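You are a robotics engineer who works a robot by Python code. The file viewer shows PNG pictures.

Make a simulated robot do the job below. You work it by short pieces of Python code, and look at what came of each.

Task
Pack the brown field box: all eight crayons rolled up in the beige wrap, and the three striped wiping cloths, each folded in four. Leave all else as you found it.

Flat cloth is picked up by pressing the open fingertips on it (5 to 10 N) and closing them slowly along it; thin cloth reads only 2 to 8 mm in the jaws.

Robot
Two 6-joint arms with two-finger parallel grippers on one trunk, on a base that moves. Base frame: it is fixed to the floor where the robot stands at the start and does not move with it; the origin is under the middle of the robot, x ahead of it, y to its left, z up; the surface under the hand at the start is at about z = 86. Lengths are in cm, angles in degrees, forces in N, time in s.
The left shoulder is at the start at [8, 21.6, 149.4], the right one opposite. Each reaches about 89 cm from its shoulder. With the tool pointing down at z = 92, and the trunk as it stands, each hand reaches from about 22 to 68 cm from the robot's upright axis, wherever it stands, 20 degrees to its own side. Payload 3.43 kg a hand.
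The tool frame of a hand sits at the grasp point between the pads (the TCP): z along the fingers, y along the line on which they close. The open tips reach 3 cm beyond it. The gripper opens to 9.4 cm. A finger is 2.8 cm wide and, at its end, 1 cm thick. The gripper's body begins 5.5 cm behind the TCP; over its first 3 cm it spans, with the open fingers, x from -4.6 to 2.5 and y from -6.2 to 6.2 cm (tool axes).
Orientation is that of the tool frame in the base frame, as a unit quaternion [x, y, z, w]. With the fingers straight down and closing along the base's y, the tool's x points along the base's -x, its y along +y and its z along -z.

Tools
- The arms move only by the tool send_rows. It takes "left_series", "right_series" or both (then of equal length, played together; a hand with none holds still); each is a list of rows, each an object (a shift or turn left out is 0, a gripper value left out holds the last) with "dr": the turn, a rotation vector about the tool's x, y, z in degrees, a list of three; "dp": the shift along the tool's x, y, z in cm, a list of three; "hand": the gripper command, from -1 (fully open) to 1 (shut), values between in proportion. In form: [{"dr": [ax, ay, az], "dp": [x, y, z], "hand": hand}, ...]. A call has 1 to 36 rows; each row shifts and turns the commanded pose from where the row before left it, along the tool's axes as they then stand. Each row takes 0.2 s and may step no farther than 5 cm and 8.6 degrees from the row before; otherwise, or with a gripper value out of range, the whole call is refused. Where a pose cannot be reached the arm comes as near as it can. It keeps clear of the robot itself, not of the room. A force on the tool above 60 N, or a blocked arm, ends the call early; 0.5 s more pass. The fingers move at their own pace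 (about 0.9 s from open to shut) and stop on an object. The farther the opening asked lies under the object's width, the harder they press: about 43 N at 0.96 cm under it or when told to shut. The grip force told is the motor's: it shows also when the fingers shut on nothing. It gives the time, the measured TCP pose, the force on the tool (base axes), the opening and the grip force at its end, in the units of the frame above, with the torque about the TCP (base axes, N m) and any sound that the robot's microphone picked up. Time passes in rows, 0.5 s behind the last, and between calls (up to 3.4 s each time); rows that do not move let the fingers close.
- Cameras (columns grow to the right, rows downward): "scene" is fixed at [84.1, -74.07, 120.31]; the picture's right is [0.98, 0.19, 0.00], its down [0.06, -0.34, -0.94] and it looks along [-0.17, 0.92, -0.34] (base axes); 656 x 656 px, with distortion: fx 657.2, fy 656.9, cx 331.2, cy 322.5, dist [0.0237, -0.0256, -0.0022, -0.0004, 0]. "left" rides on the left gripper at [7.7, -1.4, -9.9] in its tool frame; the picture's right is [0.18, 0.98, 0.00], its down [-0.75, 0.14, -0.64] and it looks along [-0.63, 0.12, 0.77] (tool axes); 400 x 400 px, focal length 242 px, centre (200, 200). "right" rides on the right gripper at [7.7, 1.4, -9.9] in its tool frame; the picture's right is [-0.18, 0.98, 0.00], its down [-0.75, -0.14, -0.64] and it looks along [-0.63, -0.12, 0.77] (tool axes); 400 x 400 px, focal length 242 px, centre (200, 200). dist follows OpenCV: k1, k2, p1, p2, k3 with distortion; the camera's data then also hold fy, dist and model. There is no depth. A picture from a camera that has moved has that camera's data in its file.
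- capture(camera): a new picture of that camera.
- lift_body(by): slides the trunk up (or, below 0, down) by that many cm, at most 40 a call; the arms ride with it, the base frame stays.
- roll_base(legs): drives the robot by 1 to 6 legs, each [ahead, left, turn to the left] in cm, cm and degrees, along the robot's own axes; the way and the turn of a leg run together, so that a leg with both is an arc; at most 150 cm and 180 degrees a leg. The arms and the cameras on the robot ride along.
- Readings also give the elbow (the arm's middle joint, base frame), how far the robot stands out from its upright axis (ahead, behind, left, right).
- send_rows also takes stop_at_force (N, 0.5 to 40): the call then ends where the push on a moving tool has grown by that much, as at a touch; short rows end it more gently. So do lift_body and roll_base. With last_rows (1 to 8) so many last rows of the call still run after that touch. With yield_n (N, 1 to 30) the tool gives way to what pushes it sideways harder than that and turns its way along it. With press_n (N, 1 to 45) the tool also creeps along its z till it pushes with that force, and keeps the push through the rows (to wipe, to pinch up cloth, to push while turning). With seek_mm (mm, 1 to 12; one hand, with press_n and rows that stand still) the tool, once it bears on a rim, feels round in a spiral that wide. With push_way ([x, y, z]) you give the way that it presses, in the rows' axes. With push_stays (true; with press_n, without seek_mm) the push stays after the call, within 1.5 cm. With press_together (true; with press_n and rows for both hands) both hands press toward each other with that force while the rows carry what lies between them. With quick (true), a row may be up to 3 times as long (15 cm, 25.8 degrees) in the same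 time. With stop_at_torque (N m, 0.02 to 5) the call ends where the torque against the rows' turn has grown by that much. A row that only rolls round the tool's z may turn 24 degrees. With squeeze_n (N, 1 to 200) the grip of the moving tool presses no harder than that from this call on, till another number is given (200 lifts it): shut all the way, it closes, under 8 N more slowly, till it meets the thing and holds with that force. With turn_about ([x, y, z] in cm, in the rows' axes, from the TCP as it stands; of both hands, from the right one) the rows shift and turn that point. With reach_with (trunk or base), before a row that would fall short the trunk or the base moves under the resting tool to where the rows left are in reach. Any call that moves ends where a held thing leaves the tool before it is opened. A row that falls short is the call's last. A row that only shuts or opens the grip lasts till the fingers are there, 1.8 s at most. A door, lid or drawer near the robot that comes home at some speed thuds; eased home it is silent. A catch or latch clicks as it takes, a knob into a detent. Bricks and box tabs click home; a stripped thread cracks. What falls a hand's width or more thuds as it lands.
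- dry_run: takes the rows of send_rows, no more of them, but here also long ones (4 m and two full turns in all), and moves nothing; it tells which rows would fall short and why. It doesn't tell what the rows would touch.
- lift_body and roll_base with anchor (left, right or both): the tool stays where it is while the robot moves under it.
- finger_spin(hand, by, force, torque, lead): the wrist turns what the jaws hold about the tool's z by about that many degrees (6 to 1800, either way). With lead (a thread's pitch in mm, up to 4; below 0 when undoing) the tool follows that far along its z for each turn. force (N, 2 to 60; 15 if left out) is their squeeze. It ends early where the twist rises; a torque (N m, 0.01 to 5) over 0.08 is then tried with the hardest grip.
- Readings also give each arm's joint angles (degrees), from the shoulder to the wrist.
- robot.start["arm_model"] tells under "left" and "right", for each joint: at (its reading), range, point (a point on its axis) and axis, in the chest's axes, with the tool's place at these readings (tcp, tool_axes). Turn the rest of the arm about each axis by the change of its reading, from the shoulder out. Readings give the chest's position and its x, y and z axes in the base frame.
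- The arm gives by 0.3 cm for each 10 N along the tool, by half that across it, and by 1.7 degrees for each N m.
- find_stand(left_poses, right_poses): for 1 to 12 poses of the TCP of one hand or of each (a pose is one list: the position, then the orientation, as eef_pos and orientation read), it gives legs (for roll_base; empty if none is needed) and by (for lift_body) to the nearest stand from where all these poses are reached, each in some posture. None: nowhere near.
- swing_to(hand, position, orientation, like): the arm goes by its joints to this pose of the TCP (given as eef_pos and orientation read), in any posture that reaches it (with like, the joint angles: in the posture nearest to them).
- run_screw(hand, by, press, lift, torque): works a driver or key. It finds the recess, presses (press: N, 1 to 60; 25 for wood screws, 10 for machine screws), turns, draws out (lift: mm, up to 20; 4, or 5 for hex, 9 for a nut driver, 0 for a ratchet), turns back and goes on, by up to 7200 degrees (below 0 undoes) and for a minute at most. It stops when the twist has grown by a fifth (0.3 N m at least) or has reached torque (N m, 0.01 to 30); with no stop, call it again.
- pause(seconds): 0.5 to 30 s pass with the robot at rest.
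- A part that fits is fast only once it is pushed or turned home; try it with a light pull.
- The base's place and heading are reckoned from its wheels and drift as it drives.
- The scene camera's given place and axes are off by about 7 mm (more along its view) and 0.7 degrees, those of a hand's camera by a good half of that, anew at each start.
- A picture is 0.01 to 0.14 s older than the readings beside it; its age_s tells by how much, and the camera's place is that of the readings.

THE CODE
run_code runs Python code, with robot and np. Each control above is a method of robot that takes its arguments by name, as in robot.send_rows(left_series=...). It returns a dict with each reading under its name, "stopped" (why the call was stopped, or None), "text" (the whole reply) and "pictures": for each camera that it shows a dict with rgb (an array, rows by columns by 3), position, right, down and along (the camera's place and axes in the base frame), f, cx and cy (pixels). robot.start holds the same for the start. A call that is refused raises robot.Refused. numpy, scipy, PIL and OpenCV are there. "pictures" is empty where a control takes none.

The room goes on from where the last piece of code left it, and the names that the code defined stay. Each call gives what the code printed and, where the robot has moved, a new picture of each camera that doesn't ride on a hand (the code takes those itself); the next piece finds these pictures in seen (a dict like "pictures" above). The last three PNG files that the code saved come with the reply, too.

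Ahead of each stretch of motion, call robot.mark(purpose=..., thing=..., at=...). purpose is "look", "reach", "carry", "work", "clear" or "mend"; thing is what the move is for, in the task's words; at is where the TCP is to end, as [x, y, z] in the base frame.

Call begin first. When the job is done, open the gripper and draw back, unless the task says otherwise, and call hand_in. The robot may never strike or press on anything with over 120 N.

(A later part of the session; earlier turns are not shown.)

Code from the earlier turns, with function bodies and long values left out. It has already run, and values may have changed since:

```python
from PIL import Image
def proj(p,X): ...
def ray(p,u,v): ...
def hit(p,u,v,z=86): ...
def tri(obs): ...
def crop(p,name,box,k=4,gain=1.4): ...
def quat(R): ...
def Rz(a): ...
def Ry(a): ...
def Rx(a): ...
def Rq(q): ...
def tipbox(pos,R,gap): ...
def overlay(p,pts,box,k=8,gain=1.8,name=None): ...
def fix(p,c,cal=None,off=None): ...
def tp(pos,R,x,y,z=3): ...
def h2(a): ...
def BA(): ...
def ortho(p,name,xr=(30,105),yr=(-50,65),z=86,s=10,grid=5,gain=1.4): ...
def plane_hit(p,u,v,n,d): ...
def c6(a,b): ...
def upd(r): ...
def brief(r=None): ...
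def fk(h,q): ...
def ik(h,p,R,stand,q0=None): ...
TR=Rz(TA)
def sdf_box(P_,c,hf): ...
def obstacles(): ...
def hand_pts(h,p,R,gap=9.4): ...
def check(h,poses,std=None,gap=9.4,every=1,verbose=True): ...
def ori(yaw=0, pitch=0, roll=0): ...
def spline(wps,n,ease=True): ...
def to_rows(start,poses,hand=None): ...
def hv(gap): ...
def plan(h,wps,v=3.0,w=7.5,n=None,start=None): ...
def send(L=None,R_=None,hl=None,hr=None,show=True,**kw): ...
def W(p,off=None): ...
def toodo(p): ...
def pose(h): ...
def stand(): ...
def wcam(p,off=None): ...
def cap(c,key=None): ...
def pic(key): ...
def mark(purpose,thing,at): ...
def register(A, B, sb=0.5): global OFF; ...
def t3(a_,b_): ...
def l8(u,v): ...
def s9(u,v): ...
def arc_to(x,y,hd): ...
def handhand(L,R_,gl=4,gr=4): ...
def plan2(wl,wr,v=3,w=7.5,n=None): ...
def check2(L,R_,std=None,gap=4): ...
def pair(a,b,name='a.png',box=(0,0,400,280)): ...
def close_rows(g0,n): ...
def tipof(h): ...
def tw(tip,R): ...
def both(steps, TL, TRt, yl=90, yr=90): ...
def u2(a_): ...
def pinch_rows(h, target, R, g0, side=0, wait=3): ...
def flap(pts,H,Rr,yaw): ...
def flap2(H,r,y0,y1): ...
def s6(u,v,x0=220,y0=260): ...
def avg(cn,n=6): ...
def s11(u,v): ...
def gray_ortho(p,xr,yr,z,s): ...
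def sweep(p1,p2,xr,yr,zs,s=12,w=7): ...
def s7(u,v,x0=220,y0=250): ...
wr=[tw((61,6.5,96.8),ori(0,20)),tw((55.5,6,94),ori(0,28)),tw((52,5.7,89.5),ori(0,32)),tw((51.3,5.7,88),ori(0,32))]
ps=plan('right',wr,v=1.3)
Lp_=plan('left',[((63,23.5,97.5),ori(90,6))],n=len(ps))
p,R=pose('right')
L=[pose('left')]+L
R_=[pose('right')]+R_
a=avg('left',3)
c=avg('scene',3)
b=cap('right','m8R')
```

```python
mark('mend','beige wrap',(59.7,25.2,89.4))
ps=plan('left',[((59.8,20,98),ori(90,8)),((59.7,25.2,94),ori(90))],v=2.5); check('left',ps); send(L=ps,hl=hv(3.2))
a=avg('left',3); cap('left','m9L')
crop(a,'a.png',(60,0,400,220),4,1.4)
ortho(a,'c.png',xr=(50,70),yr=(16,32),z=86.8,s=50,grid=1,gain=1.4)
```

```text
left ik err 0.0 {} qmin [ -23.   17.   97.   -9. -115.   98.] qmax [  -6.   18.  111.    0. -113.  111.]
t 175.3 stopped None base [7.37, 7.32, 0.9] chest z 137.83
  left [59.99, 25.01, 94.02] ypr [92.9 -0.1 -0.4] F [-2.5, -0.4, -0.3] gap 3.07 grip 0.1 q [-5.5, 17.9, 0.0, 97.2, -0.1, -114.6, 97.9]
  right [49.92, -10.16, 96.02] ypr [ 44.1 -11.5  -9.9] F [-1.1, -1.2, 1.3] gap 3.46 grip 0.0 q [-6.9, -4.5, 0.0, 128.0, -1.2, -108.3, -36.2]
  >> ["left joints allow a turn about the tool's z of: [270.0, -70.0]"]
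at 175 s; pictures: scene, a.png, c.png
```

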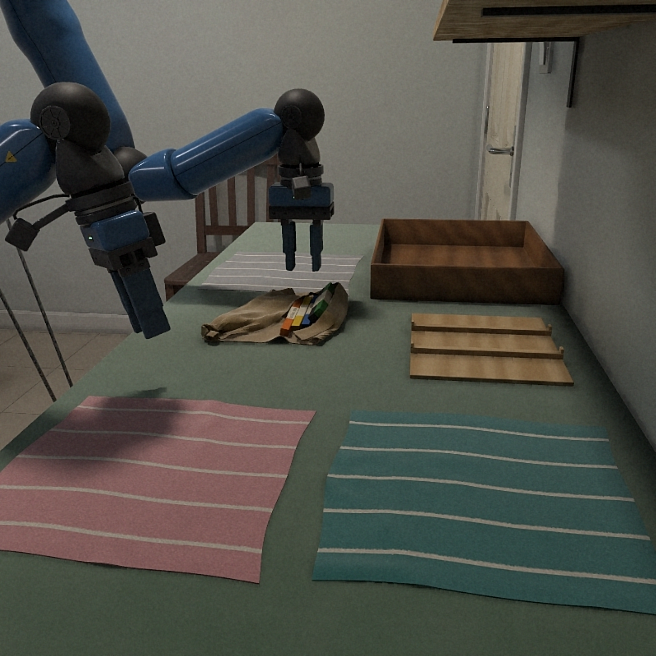

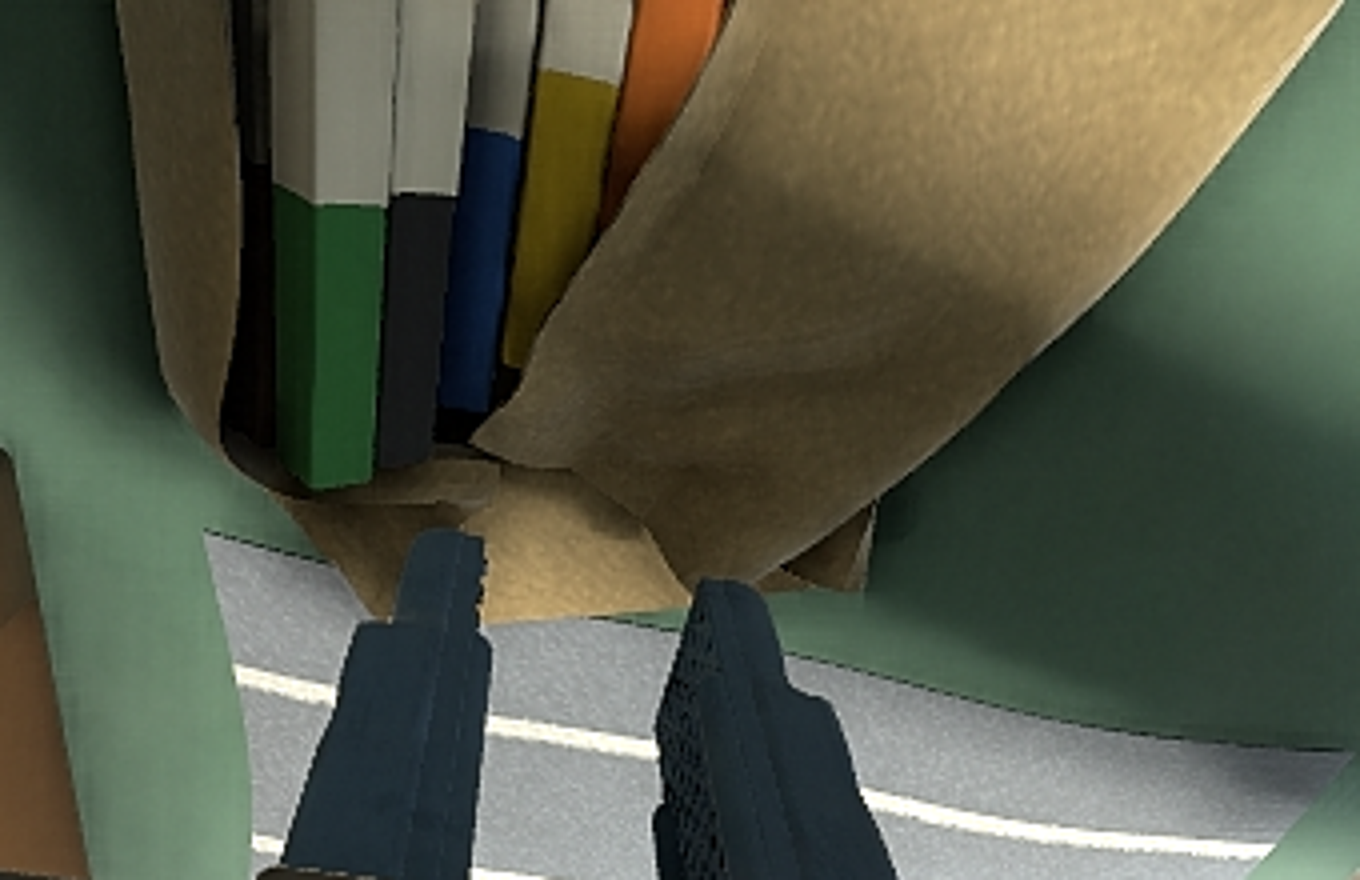

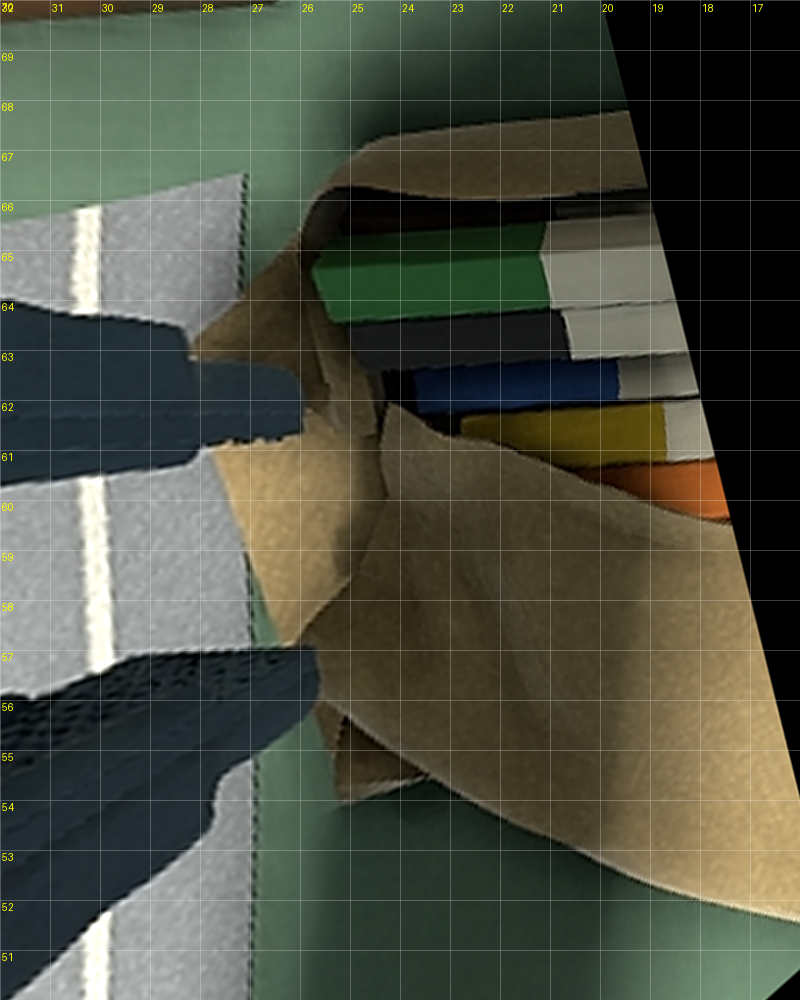

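```python
G=np.array([58.65,23.35,89.35]); R=ori(90)
send(L=plan('left',[(G+[0,0,.6],R)],n=6),hl=hv(2.6),show=False)
r=upd(robot.send_rows(left_series=pinch_rows('left',G,R,2.6,+1),press_n=6)); brief(r); print(tipof('left'))
a=cap('left'); crop(a,'a.png',(60,0,400,220),4,1.4)
T=tipof('left')
ps=plan('left',[tw(T+[-.2,0,2],ori(90,4)),tw(T+[-2,0,4.5],ori(90,12))],v=1); check('left',ps,gap=.2)
send(L=ps)
a=cap('left'); c=avg('scene',2); crop(a,'c.png',(60,0,400,220),4,1.4); crop(c,'b.png',(170,230,400,370),6,1.7)
```

```text
t 179.6 stopped None base [7.37, 7.32, 0.9] chest z 137.83
  left [57.61, 22.88, 89.65] ypr [93.4 -0.1  0.6] F [-1.6, -1.5, 4.0] gap 0.17 grip 23.6 q [-8.6, 13.3, 0.0, 95.5, 0.0, -109.4, 101.4]
  right [49.92, -10.17, 96.03] ypr [ 44.1 -11.6  -9.9] F [-0.9, -0.1, 0.8] gap 3.46 grip 0.0 q [-6.9, -4.5, 0.0, 128.0, -1.2, -108.3, -36.2]
  >> ["left joints allow a turn about the tool's z of: [270.0, -70.0]"]
[57.42129727 23.07863227 86.65014991]
left ik err 0.0 {'table': np.float64(2.7)} qmin [ -10.    5.   97.   -3. -109.  101.] qmax [  -9.   13.  114.   -0. -107.  102.]
t 181.4 stopped None base [7.37, 7.32, 0.9] chest z 137.83
  left [54.85, 22.9, 94.04] ypr [ 93.4  -0.2 -11.9] F [-1.0, -1.8, -0.6] gap 0.14 grip 23.5 q [-10.5, 4.6, 0.0, 114.3, -3.0, -107.3, 102.1]
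  right [49.91, -10.17, 96.03] ypr [ 44.1 -11.6  -9.9] F [-1.0, 0.0, 0.6] gap 3.46 grip 0.1 q [-6.9, -4.5, 0.0, 128.0, -1.2, -108.3, -36.2]
  >> ["left joints allow a turn about the tool's z of: [270.0, -70.0]"]
at 181 s; pictures: scene, a.png, c.png, b.png
```

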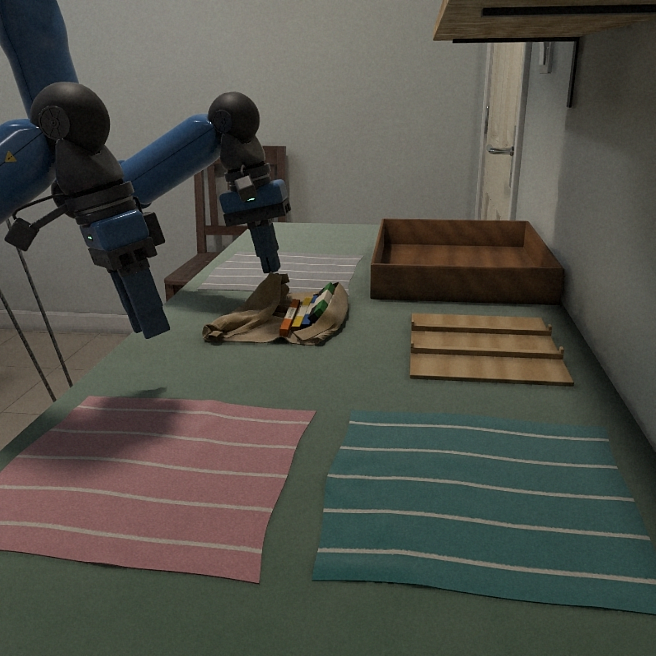

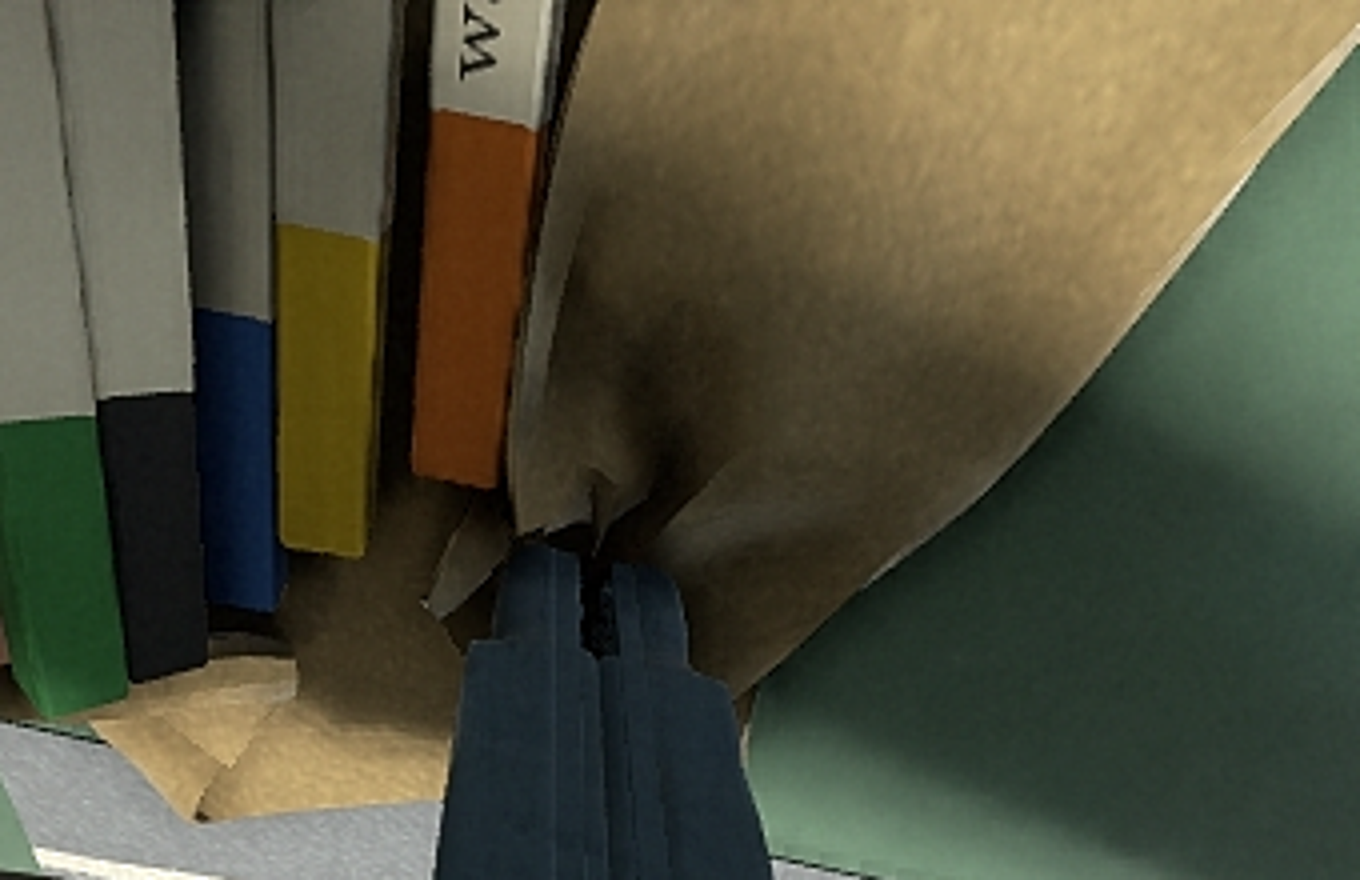

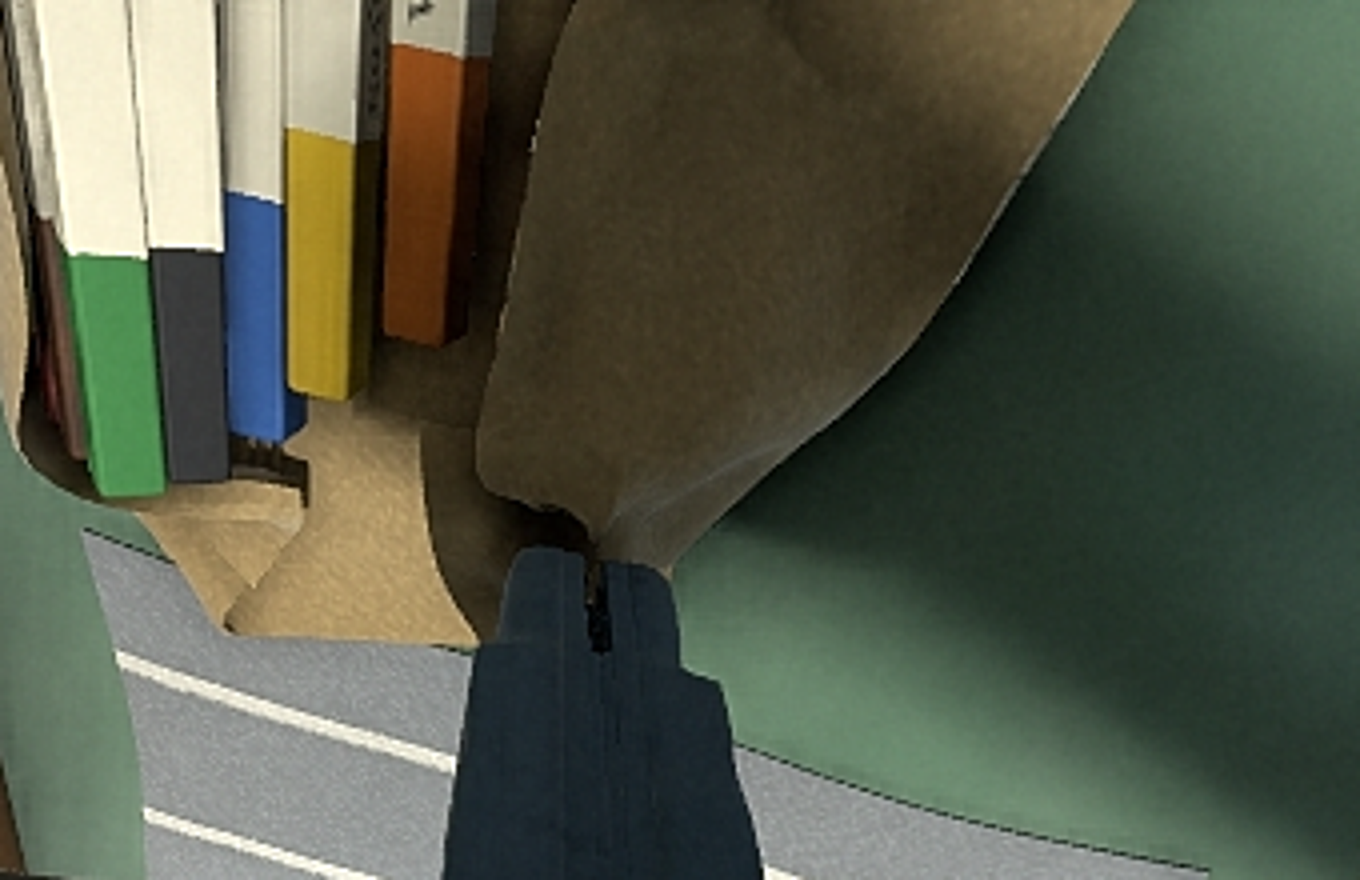

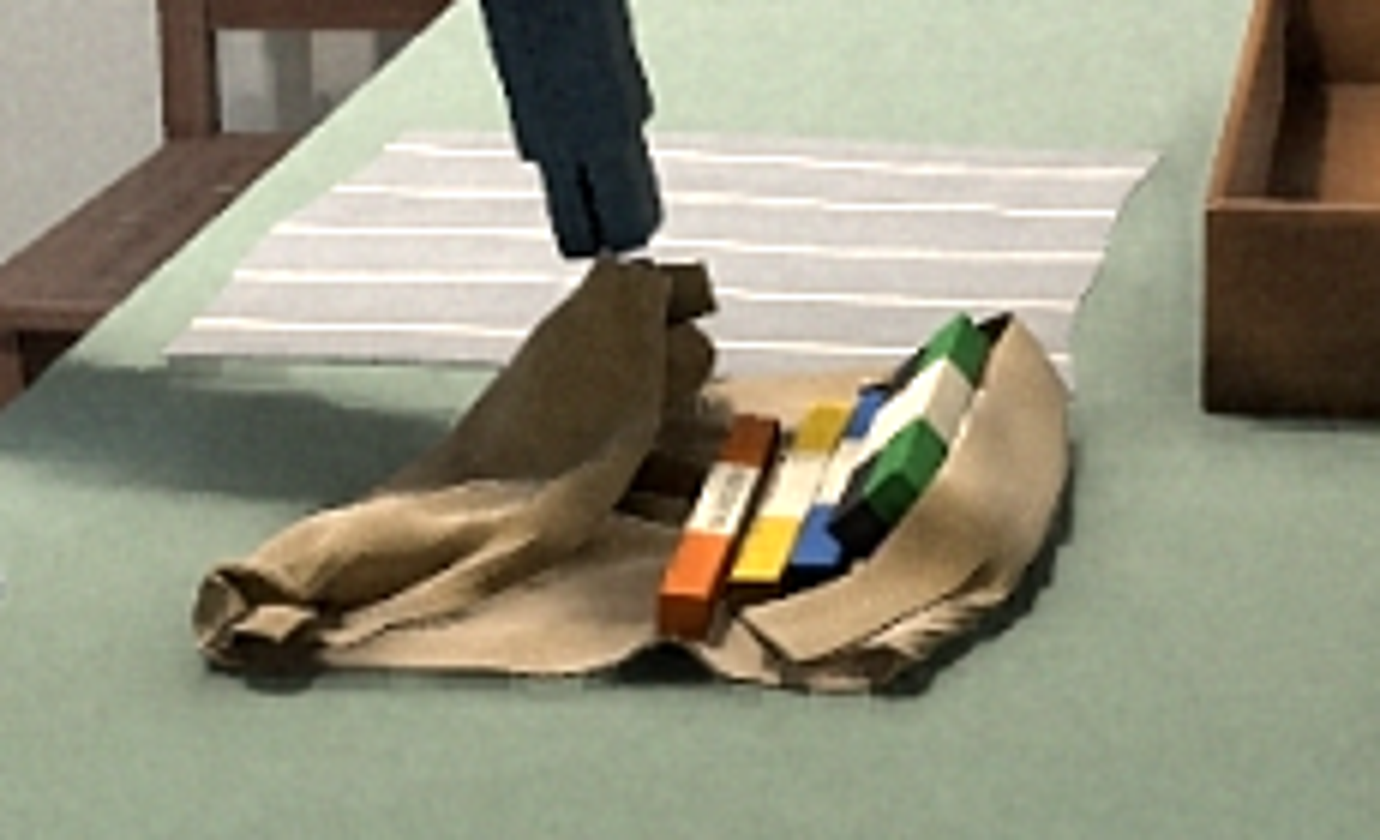

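```python
ps=plan('left',[tw((52,24,92),ori(90,18)),tw((47.5,25,90.3),ori(90,24)),tw((45,25,87.8),ori(90,26))],v=1.3); e,_,_=check('left',ps,gap=.2); print(handhand(ps,[pose('right')]*len(ps)))
mark('mend','beige wrap',ps[-1][0])
send(L=ps)
a=cap('left'); c=avg('scene',2); b=cap('right'); pair(a,b); crop(c,'b.png',(140,230,400,370),5,1.7)
```

```text
left ik err 0.0 {'table': np.float64(2.7)} qmin [ -14.  -23.  116.   -7. -107.  102.] qmax [-11.   4. 131.  -3. -82. 106.]
16.2
t 184.2 stopped None base [7.37, 7.32, 0.9] chest z 137.83
  left [43.89, 24.79, 90.46] ypr [ 93.4  -0.1 -25.9] F [0.7, -2.2, -0.2] gap 0.12 grip 21.5 q [-13.7, -23.3, 0.0, 130.5, -7.3, -82.2, 105.9]
  right [49.9, -10.16, 96.03] ypr [ 44.1 -11.6  -9.9] F [-1.0, -0.1, 0.7] gap 3.46 grip 0.0 q [-6.9, -4.5, 0.0, 128.0, -1.2, -108.3, -36.2]
  >> ["left joints allow a turn about the tool's z of: [270.0, -60.0]"]
at 184 s; pictures: scene, a.png, b.png
```

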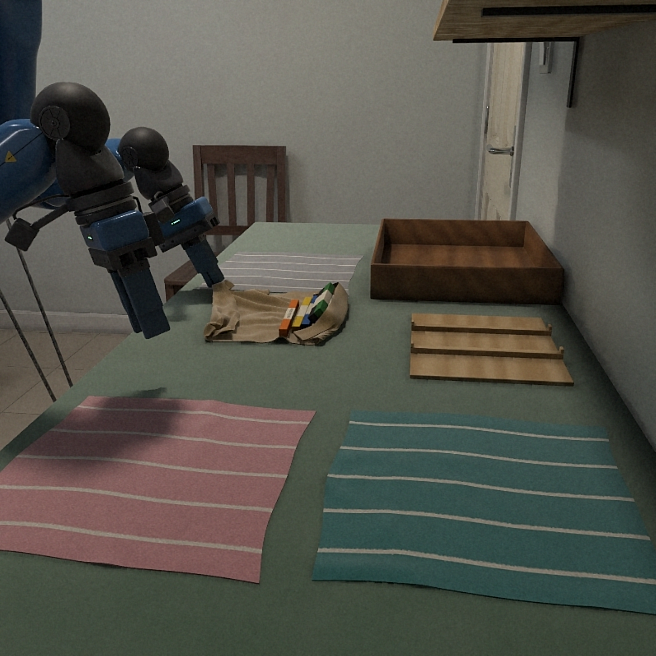

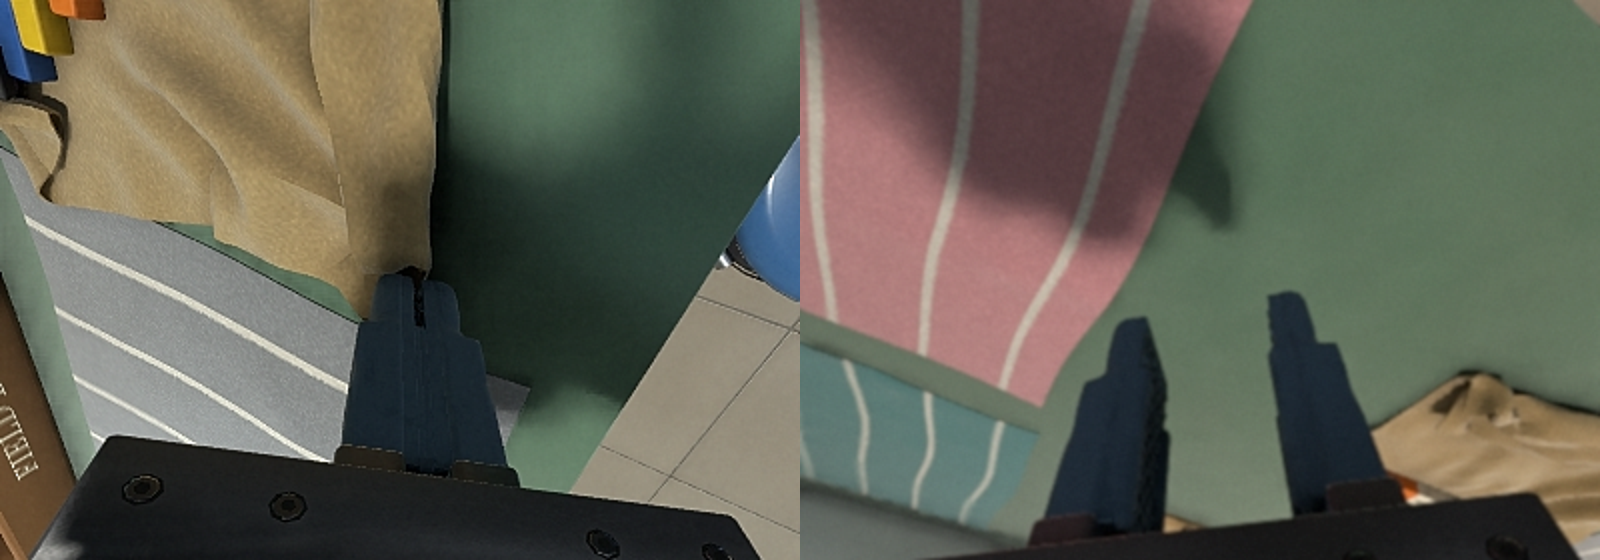

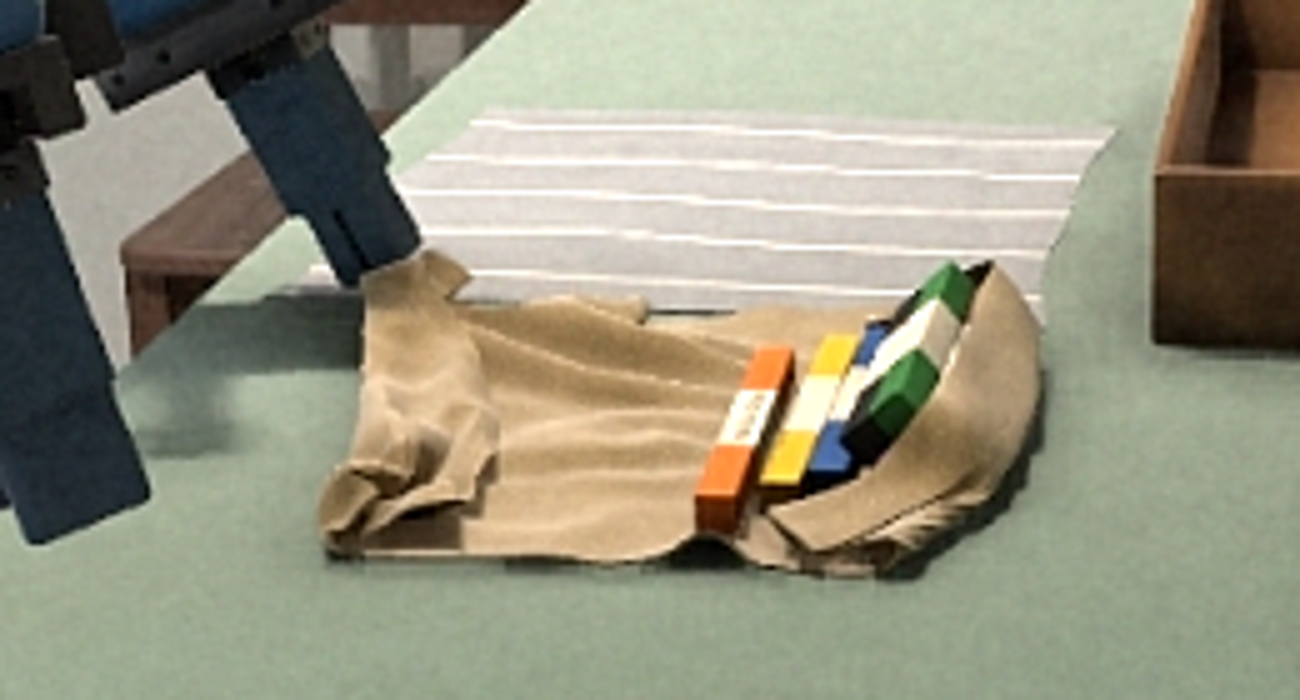

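```python
p,R=pose('left')
GL=np.array([52.9,50.3,89.25]); GR=np.array([53.85,29.7,89.25])
mark('clear','beige wrap',p+[0,0,4])
send(L=[(p+[-.6,0,-.2],R),(p+[-.6,0,-.2],R)],hl=[None,hv(3.6)],show=False)
mark('reach','grey wiping cloth',GL)
L,R_=plan2([(p+[-1.5,.5,3.2],ori(90,24)),((48,38,94.5),ori(90,10)),(GL+[0,0,3.6],ori(90))],[((52,5,96),ori(60,8)),((53.5,21,94.5),ori(82,3)),(GR+[0,0,3.6],ori(90))],v=3.5); e,hh=check2(L,R_,gap=3.6)
print(robot.dry_run(left_series=to_rows(pose('left'),L),right_series=to_rows(pose('right'),R_))['text'])
if e<.3 and hh>2:
    send(L,R_,hv(3.6),hv(3.6))
a=cap('left','gr1L'); c=avg('scene',2); b=cap('right','gr1R'); pair(a,b)
I=Image.new('RGB',(1400,900)); I.paste(ortho(a,None,xr=(35,71),yr=(36,62),z=86.1,s=25,grid=2,gain=1.1),(0,0)); I.paste(ortho(b,None,xr=(35,71),yr=(14,42),z=86.1,s=25,grid=2,gain=1.3),(700,0)); I.save('c.png')
```

```text
left ik err 0.0 {'table': np.float64(3.3)} qmin [ -14.  -24.   98.   -7. -115.   64.] qmax [ 29.  15. 137.   2. -85. 106.]
right ik err 0.0 {} qmin [ -48.   -3.   57.   -4. -114.  -45.] qmax [ -9.  41. 127.   0. -98. -35.]
rows 15 hand-hand 5.2
every row is in reach
t 188.9 stopped None base [7.37, 7.32, 0.9] chest z 137.83
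  left [53.26, 50.08, 92.81] ypr [93.   0.3 -0.2] F [1.0, -1.5, -0.1] gap 3.6 grip 0.1 q [28.7, 15.3, 0.0, 98.5, 0.4, -113.7, 64.0]
  right [53.87, 29.55, 92.78] ypr [93.5 -0.   0.3] F [1.2, 0.6, -0.5] gap 3.46 grip 0.1 q [-48.1, 40.6, 0.0, 57.0, 0.2, -97.9, -44.8]
  >> ["left joints allow a turn about the tool's z of: [230.0, -100.0]", "right joints allow a turn about the tool's z of: [210.0, -120.0]"]
at 189 s; pictures: scene, a.png, c.png
```

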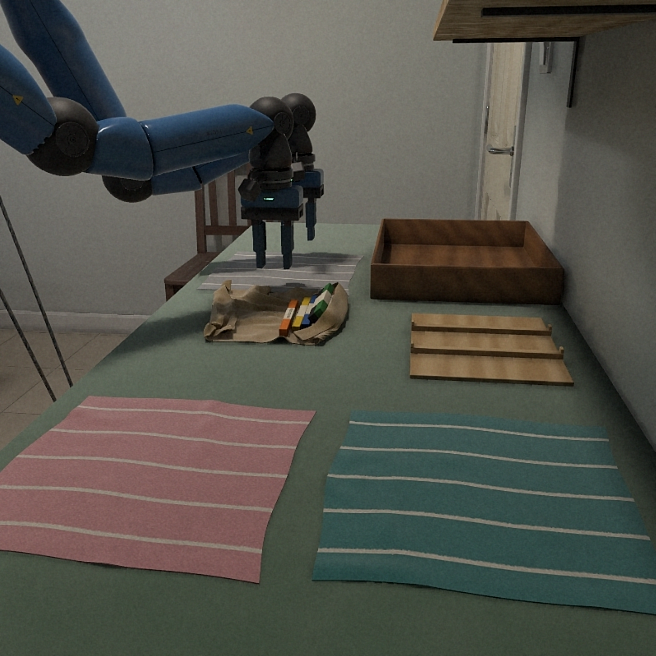

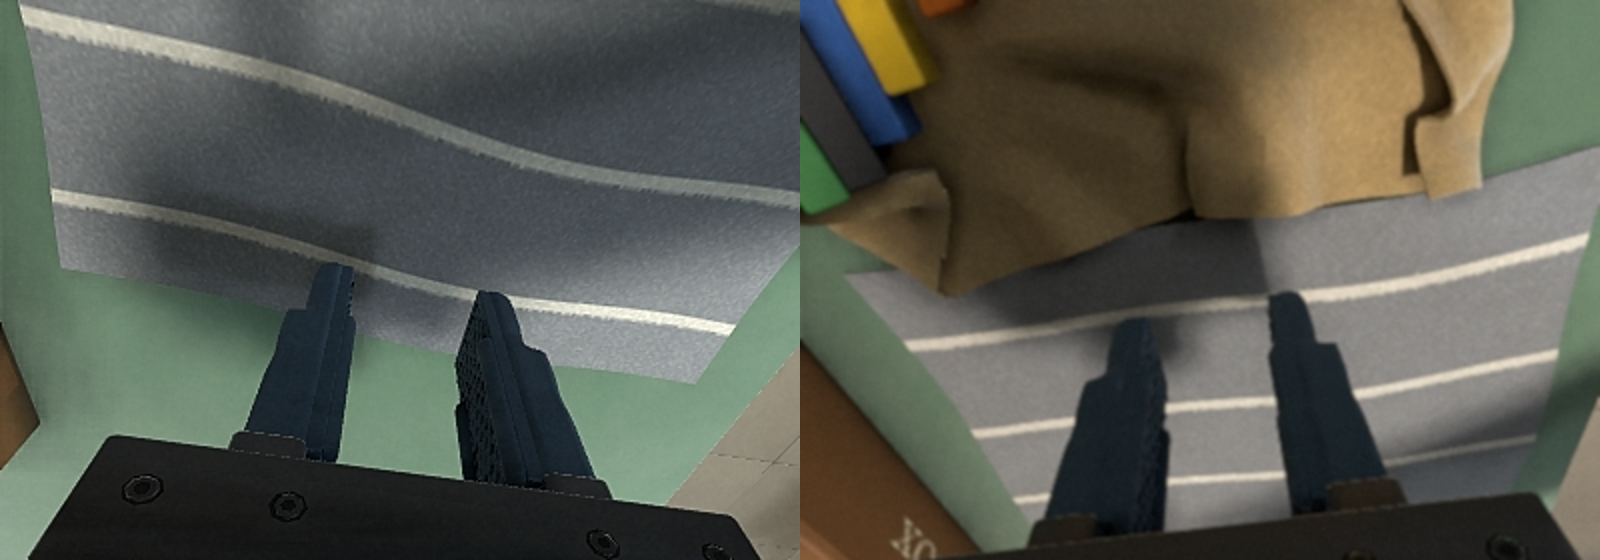

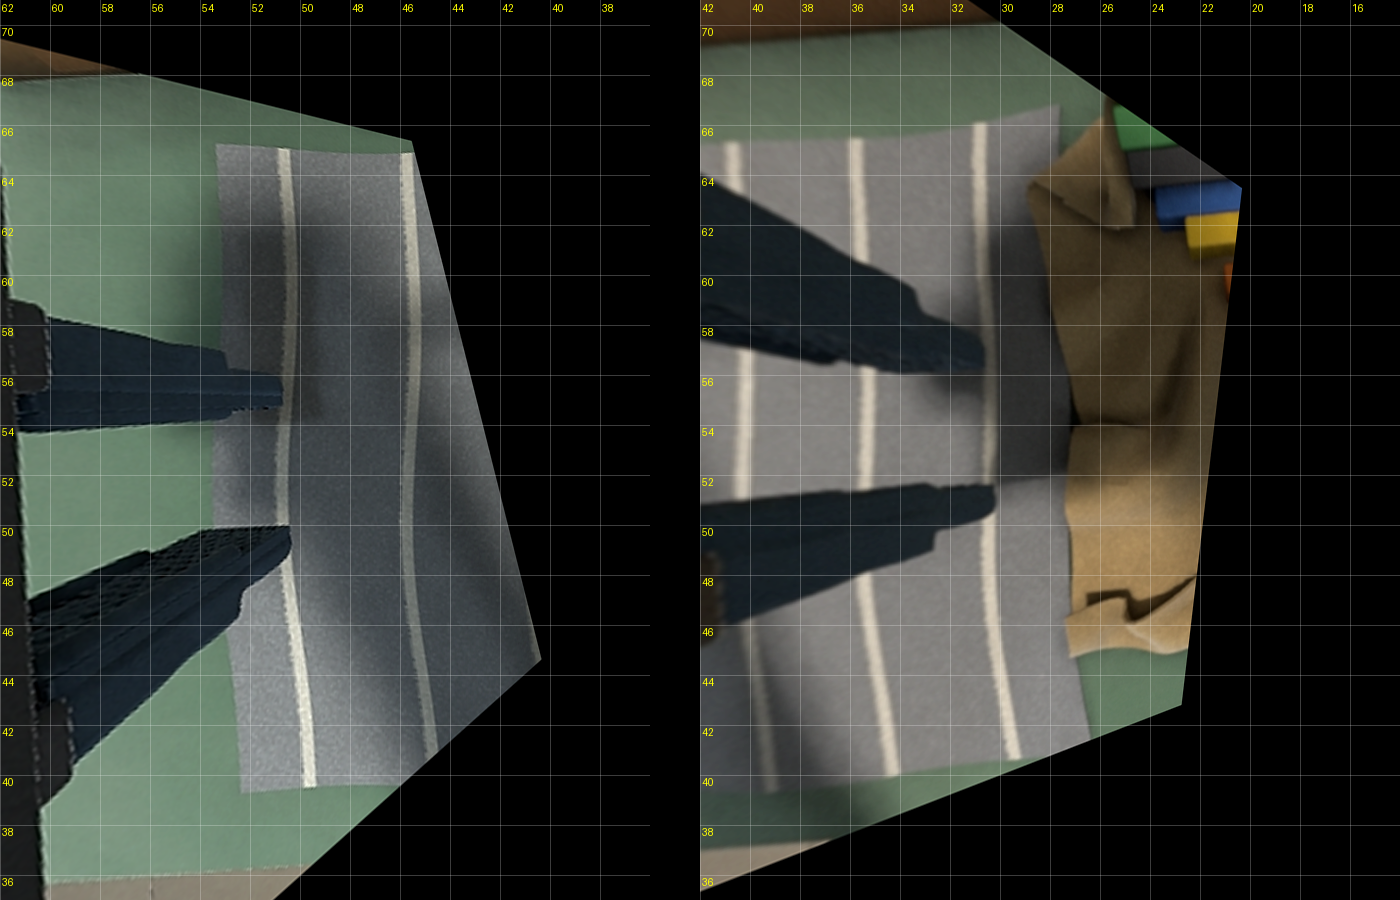

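```python
GL=np.array([52.5,51.0,89.25]); GR=np.array([53.55,30.1,89.25]); R=ori(89.3)
L,R_=plan2([(GL+[0,0,.5],R)],[(GR+[0,0,.5],R)],n=5); send(L,R_,show=False)
mark('work','grey wiping cloth',GL)
r=upd(robot.send_rows(left_series=pinch_rows('left',GL,R,3.55,0),right_series=pinch_rows('right',GR,R,3.55,0),press_n=7)); brief(r)
a=cap('left'); b=cap('right'); pair(a,b)
TL,TRt=tipof('left'),tipof('right'); print(TL,TRt)
def both2(steps,TL,TRt,yl=90,yr=90):
    # steps: (dx, dy along the table's axes, spread each, z of the tips, pitch)
    wl=[tw(np.r_[(TL+TR@[dx,dy+s,0])[:2],z],ori(yl,pt)) for dx,dy,s,z,pt in steps]
    wr=[tw(np.r_[(TRt+TR@[dx,dy-s,0])[:2],z],ori(yr,pt)) for dx,dy,s,z,pt in steps]
    return wl,wr
if min(r['left_finger_gap'],r['right_finger_gap'])>.1:
    L,R_=plan2(*both2([(0,2,.1,87.3,3),(.5,5.5,.15,90,12),(1.5,8.5,.15,95,27),(2.5,9.5,.15,99.2,38)],TL,TRt,89.3,89.3),v=1.8); e,hh=check2(L,R_,gap=.2)
    if e<.2:
        mark('work','grey wiping cloth',L[-1][0]); send(L,R_)
c=avg('scene',2); crop(c,'b.png',(150,160,400,360),5,1.5)
a=cap('left'); b=cap('right'); pair(a,b,'c.png')
```

```text
t 196.0 stopped None base [7.37, 7.32, 0.9] chest z 137.83
  left [52.77, 50.81, 89.15] ypr [92.4 -0.2 -0.3] F [-0.4, -2.0, 6.3] gap 0.24 grip 17.5 q [29.6, 13.8, 0.0, 93.7, 0.0, -107.3, 62.3]
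  right [53.65, 29.9, 89.13] ypr [92.3  0.2  0. ] F [2.1, -2.4, 7.3] gap 0.24 grip 22.4 q [-48.6, 41.5, 0.0, 48.8, -0.1, -90.5, -43.2]
  >> ["left joints allow a turn about the tool's z of: [230.0, -110.0]", "right joints allow a turn about the tool's z of: [210.0, -120.0]"]
[52.46513886 50.98570307 86.15005999] [53.45048563 30.06376513 86.130012  ]
left ik err 0.0 {'table': np.float64(2.2)} qmin [  31.   13.   94.    1. -107.   51.] qmax [ 50.  14. 111.  27. -95.  61.]
right ik err 0.0 {'table': np.float64(2.2)} qmin [-63.  42.  49. -33. -90. -42.] qmax [-50.  44.  62.  -1. -84. -31.]
rows 12 hand-hand 5.5
t 197.6 stopped None base [7.37, 7.32, 0.9] chest z 137.83
  left [52.29, 57.68, 94.12] ypr [ 92.5   0.5 -17. ] F [-2.2, -8.9, -0.7] gap 0.24 grip 17.4 q [41.9, 13.6, 0.0, 101.7, 11.4, -102.1, 53.7]
  right [53.2, 36.19, 93.67] ypr [ 93.1  -0.8 -15.1] F [0.4, 6.0, -0.6] gap 0.24 grip 22.3 q [-56.3, 43.4, 0.0, 52.3, -11.6, -86.1, -36.3]
  >> ["right hand out of reach, approached as far as the arm can: row 6 (row 6: the arm would meet the robot's body; short by 1.0 cm and 3.0 degrees)", "left joints allow a turn about the tool's z of: [220.0, -110.0]", "right joints allow a turn about the tool's z of: [200.0, -130.0]"]
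at 198 s; pictures: scene, a.png, b.png, c.png
```

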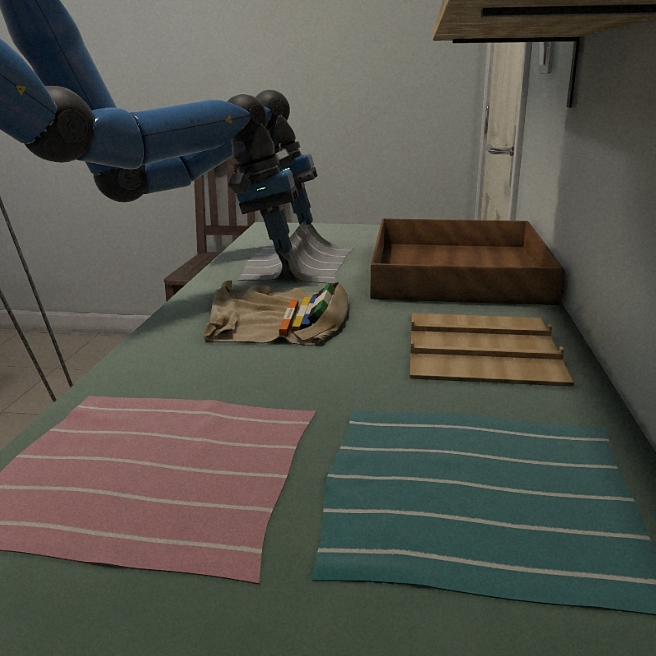

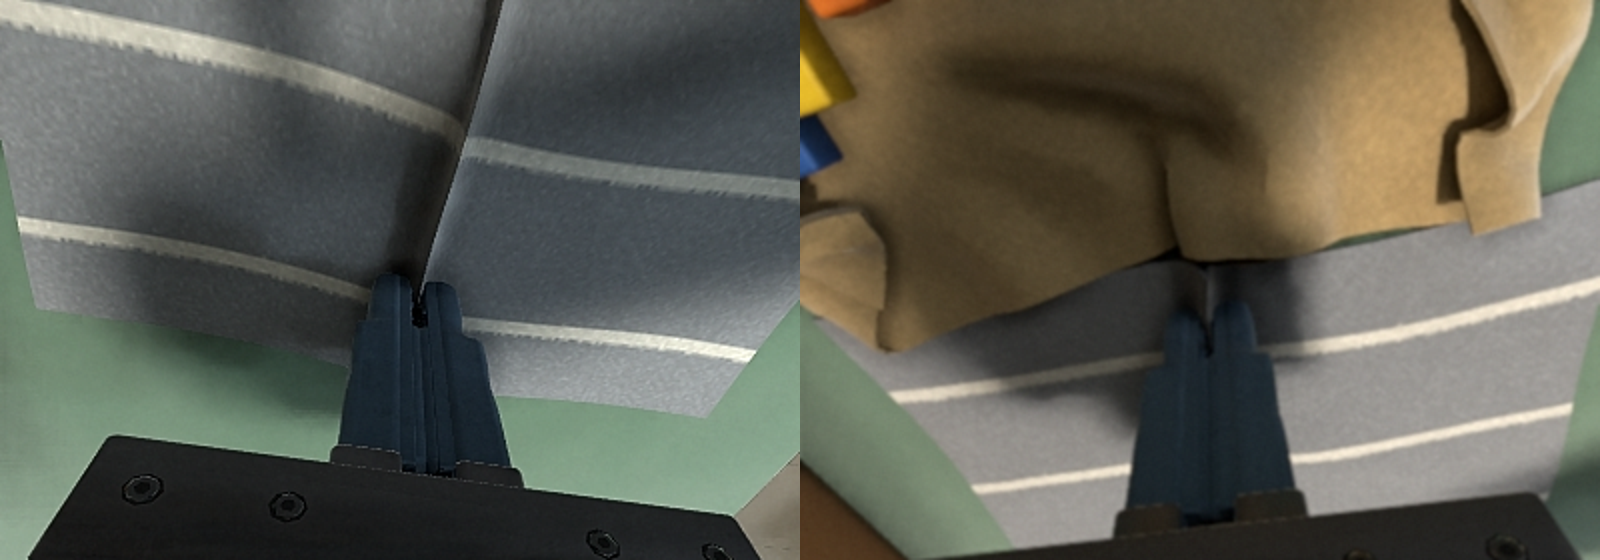

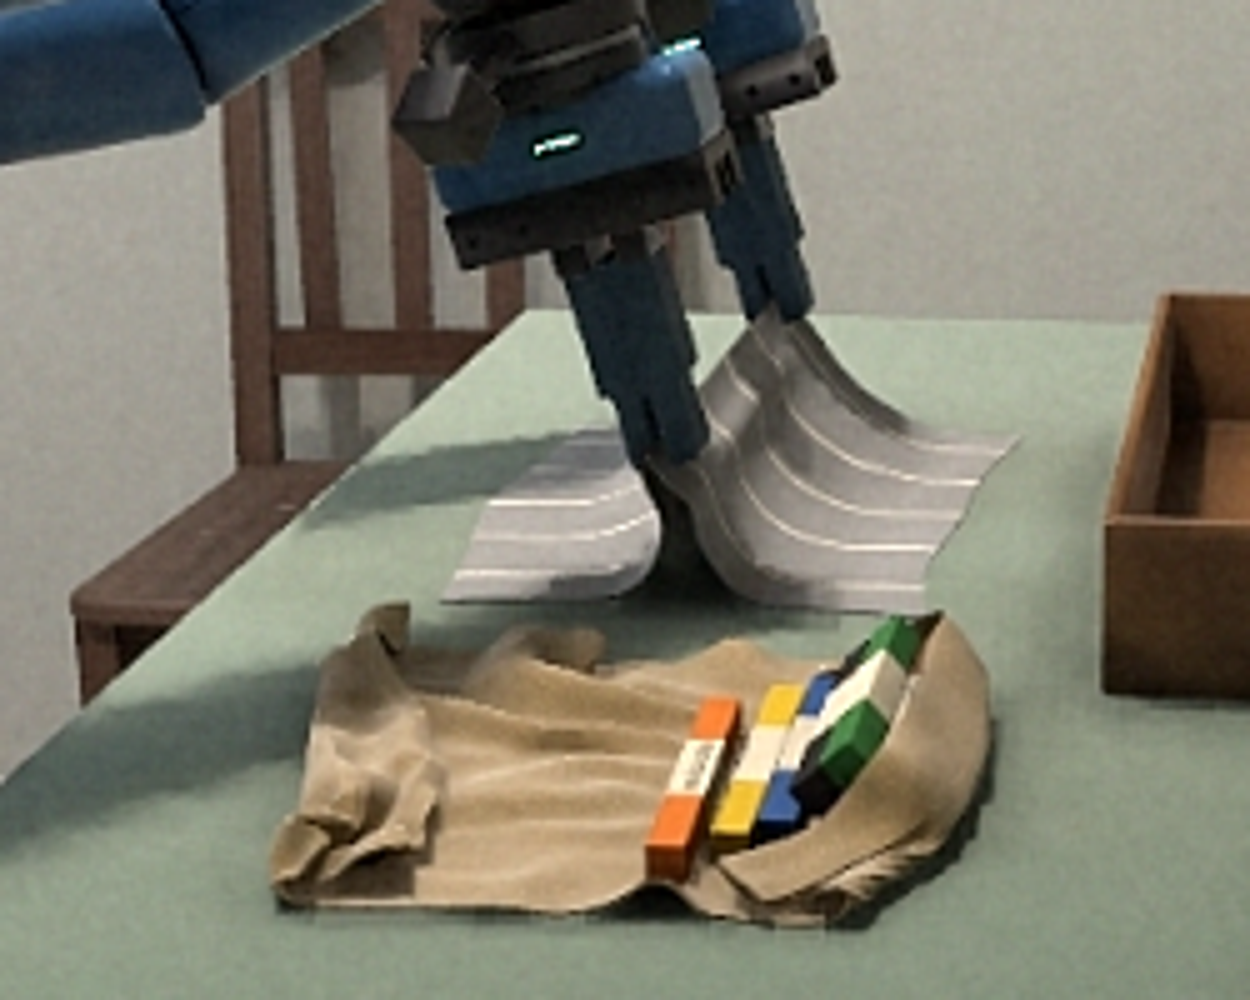

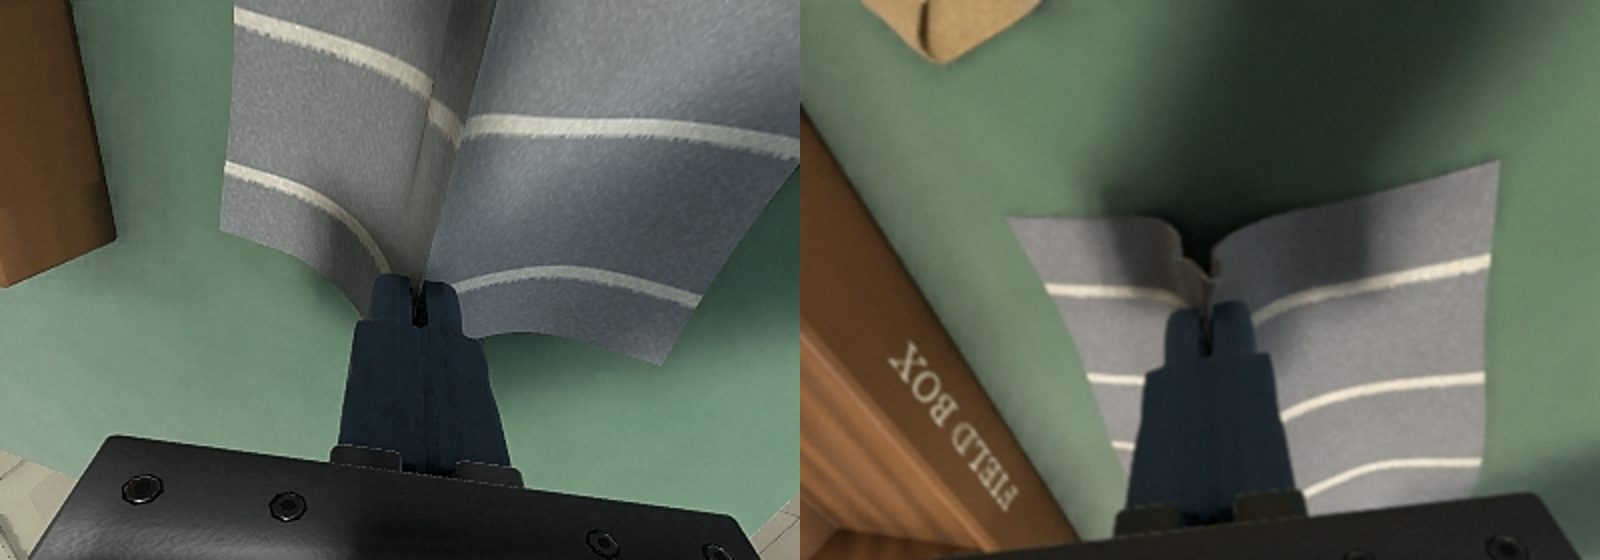

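```python
pl,Rl=pose('left'); pr,Rr=pose('right')
send(L=[(pl+[0,-.45,0],Rl)],show=False)
leg=arc_to(6.3,21,2.5); print(leg)
r=upd(robot.roll_base(legs=[leg],anchor='both')); brief(r); print(stand(),tipof('left'),tipof('right'))
a=cap('left','gr2L'); b=cap('right','gr2R'); pair(a,b)
c=cap('scene'); overlay(c,np.r_[tipbox(*pose('left'),.24),tipbox(*pose('right'),.24)],(240,190,350,290),9,name='c.png')
```

```text
[-0.45, 13.87, 1.63]
t 202.0 stopped None base [6.43, 20.56, 2.3] chest z 137.83
  left [52.43, 57.0, 94.21] ypr [ 92.8   0.2 -17.3] F [-1.4, -5.4, -0.7] gap 0.24 grip 17.5 q [21.2, 3.6, 0.0, 114.9, 6.4, -102.2, 71.6]
  right [53.23, 35.71, 93.55] ypr [ 93.2  -0.4 -14.6] F [0.2, 3.1, -0.1] gap 0.24 grip 22.2 q [-45.3, 22.8, 0.0, 87.4, -10.0, -99.3, -48.2]
(np.float64(6.273994958908383), np.float64(20.717112644945136), np.float64(2.448695414796704), np.float64(137.82999999999998)) [52.96471388 57.20416989 91.34607018] [53.75214387 35.9467007  90.64752204]
at 202 s; pictures: scene, a.png, c.png
```

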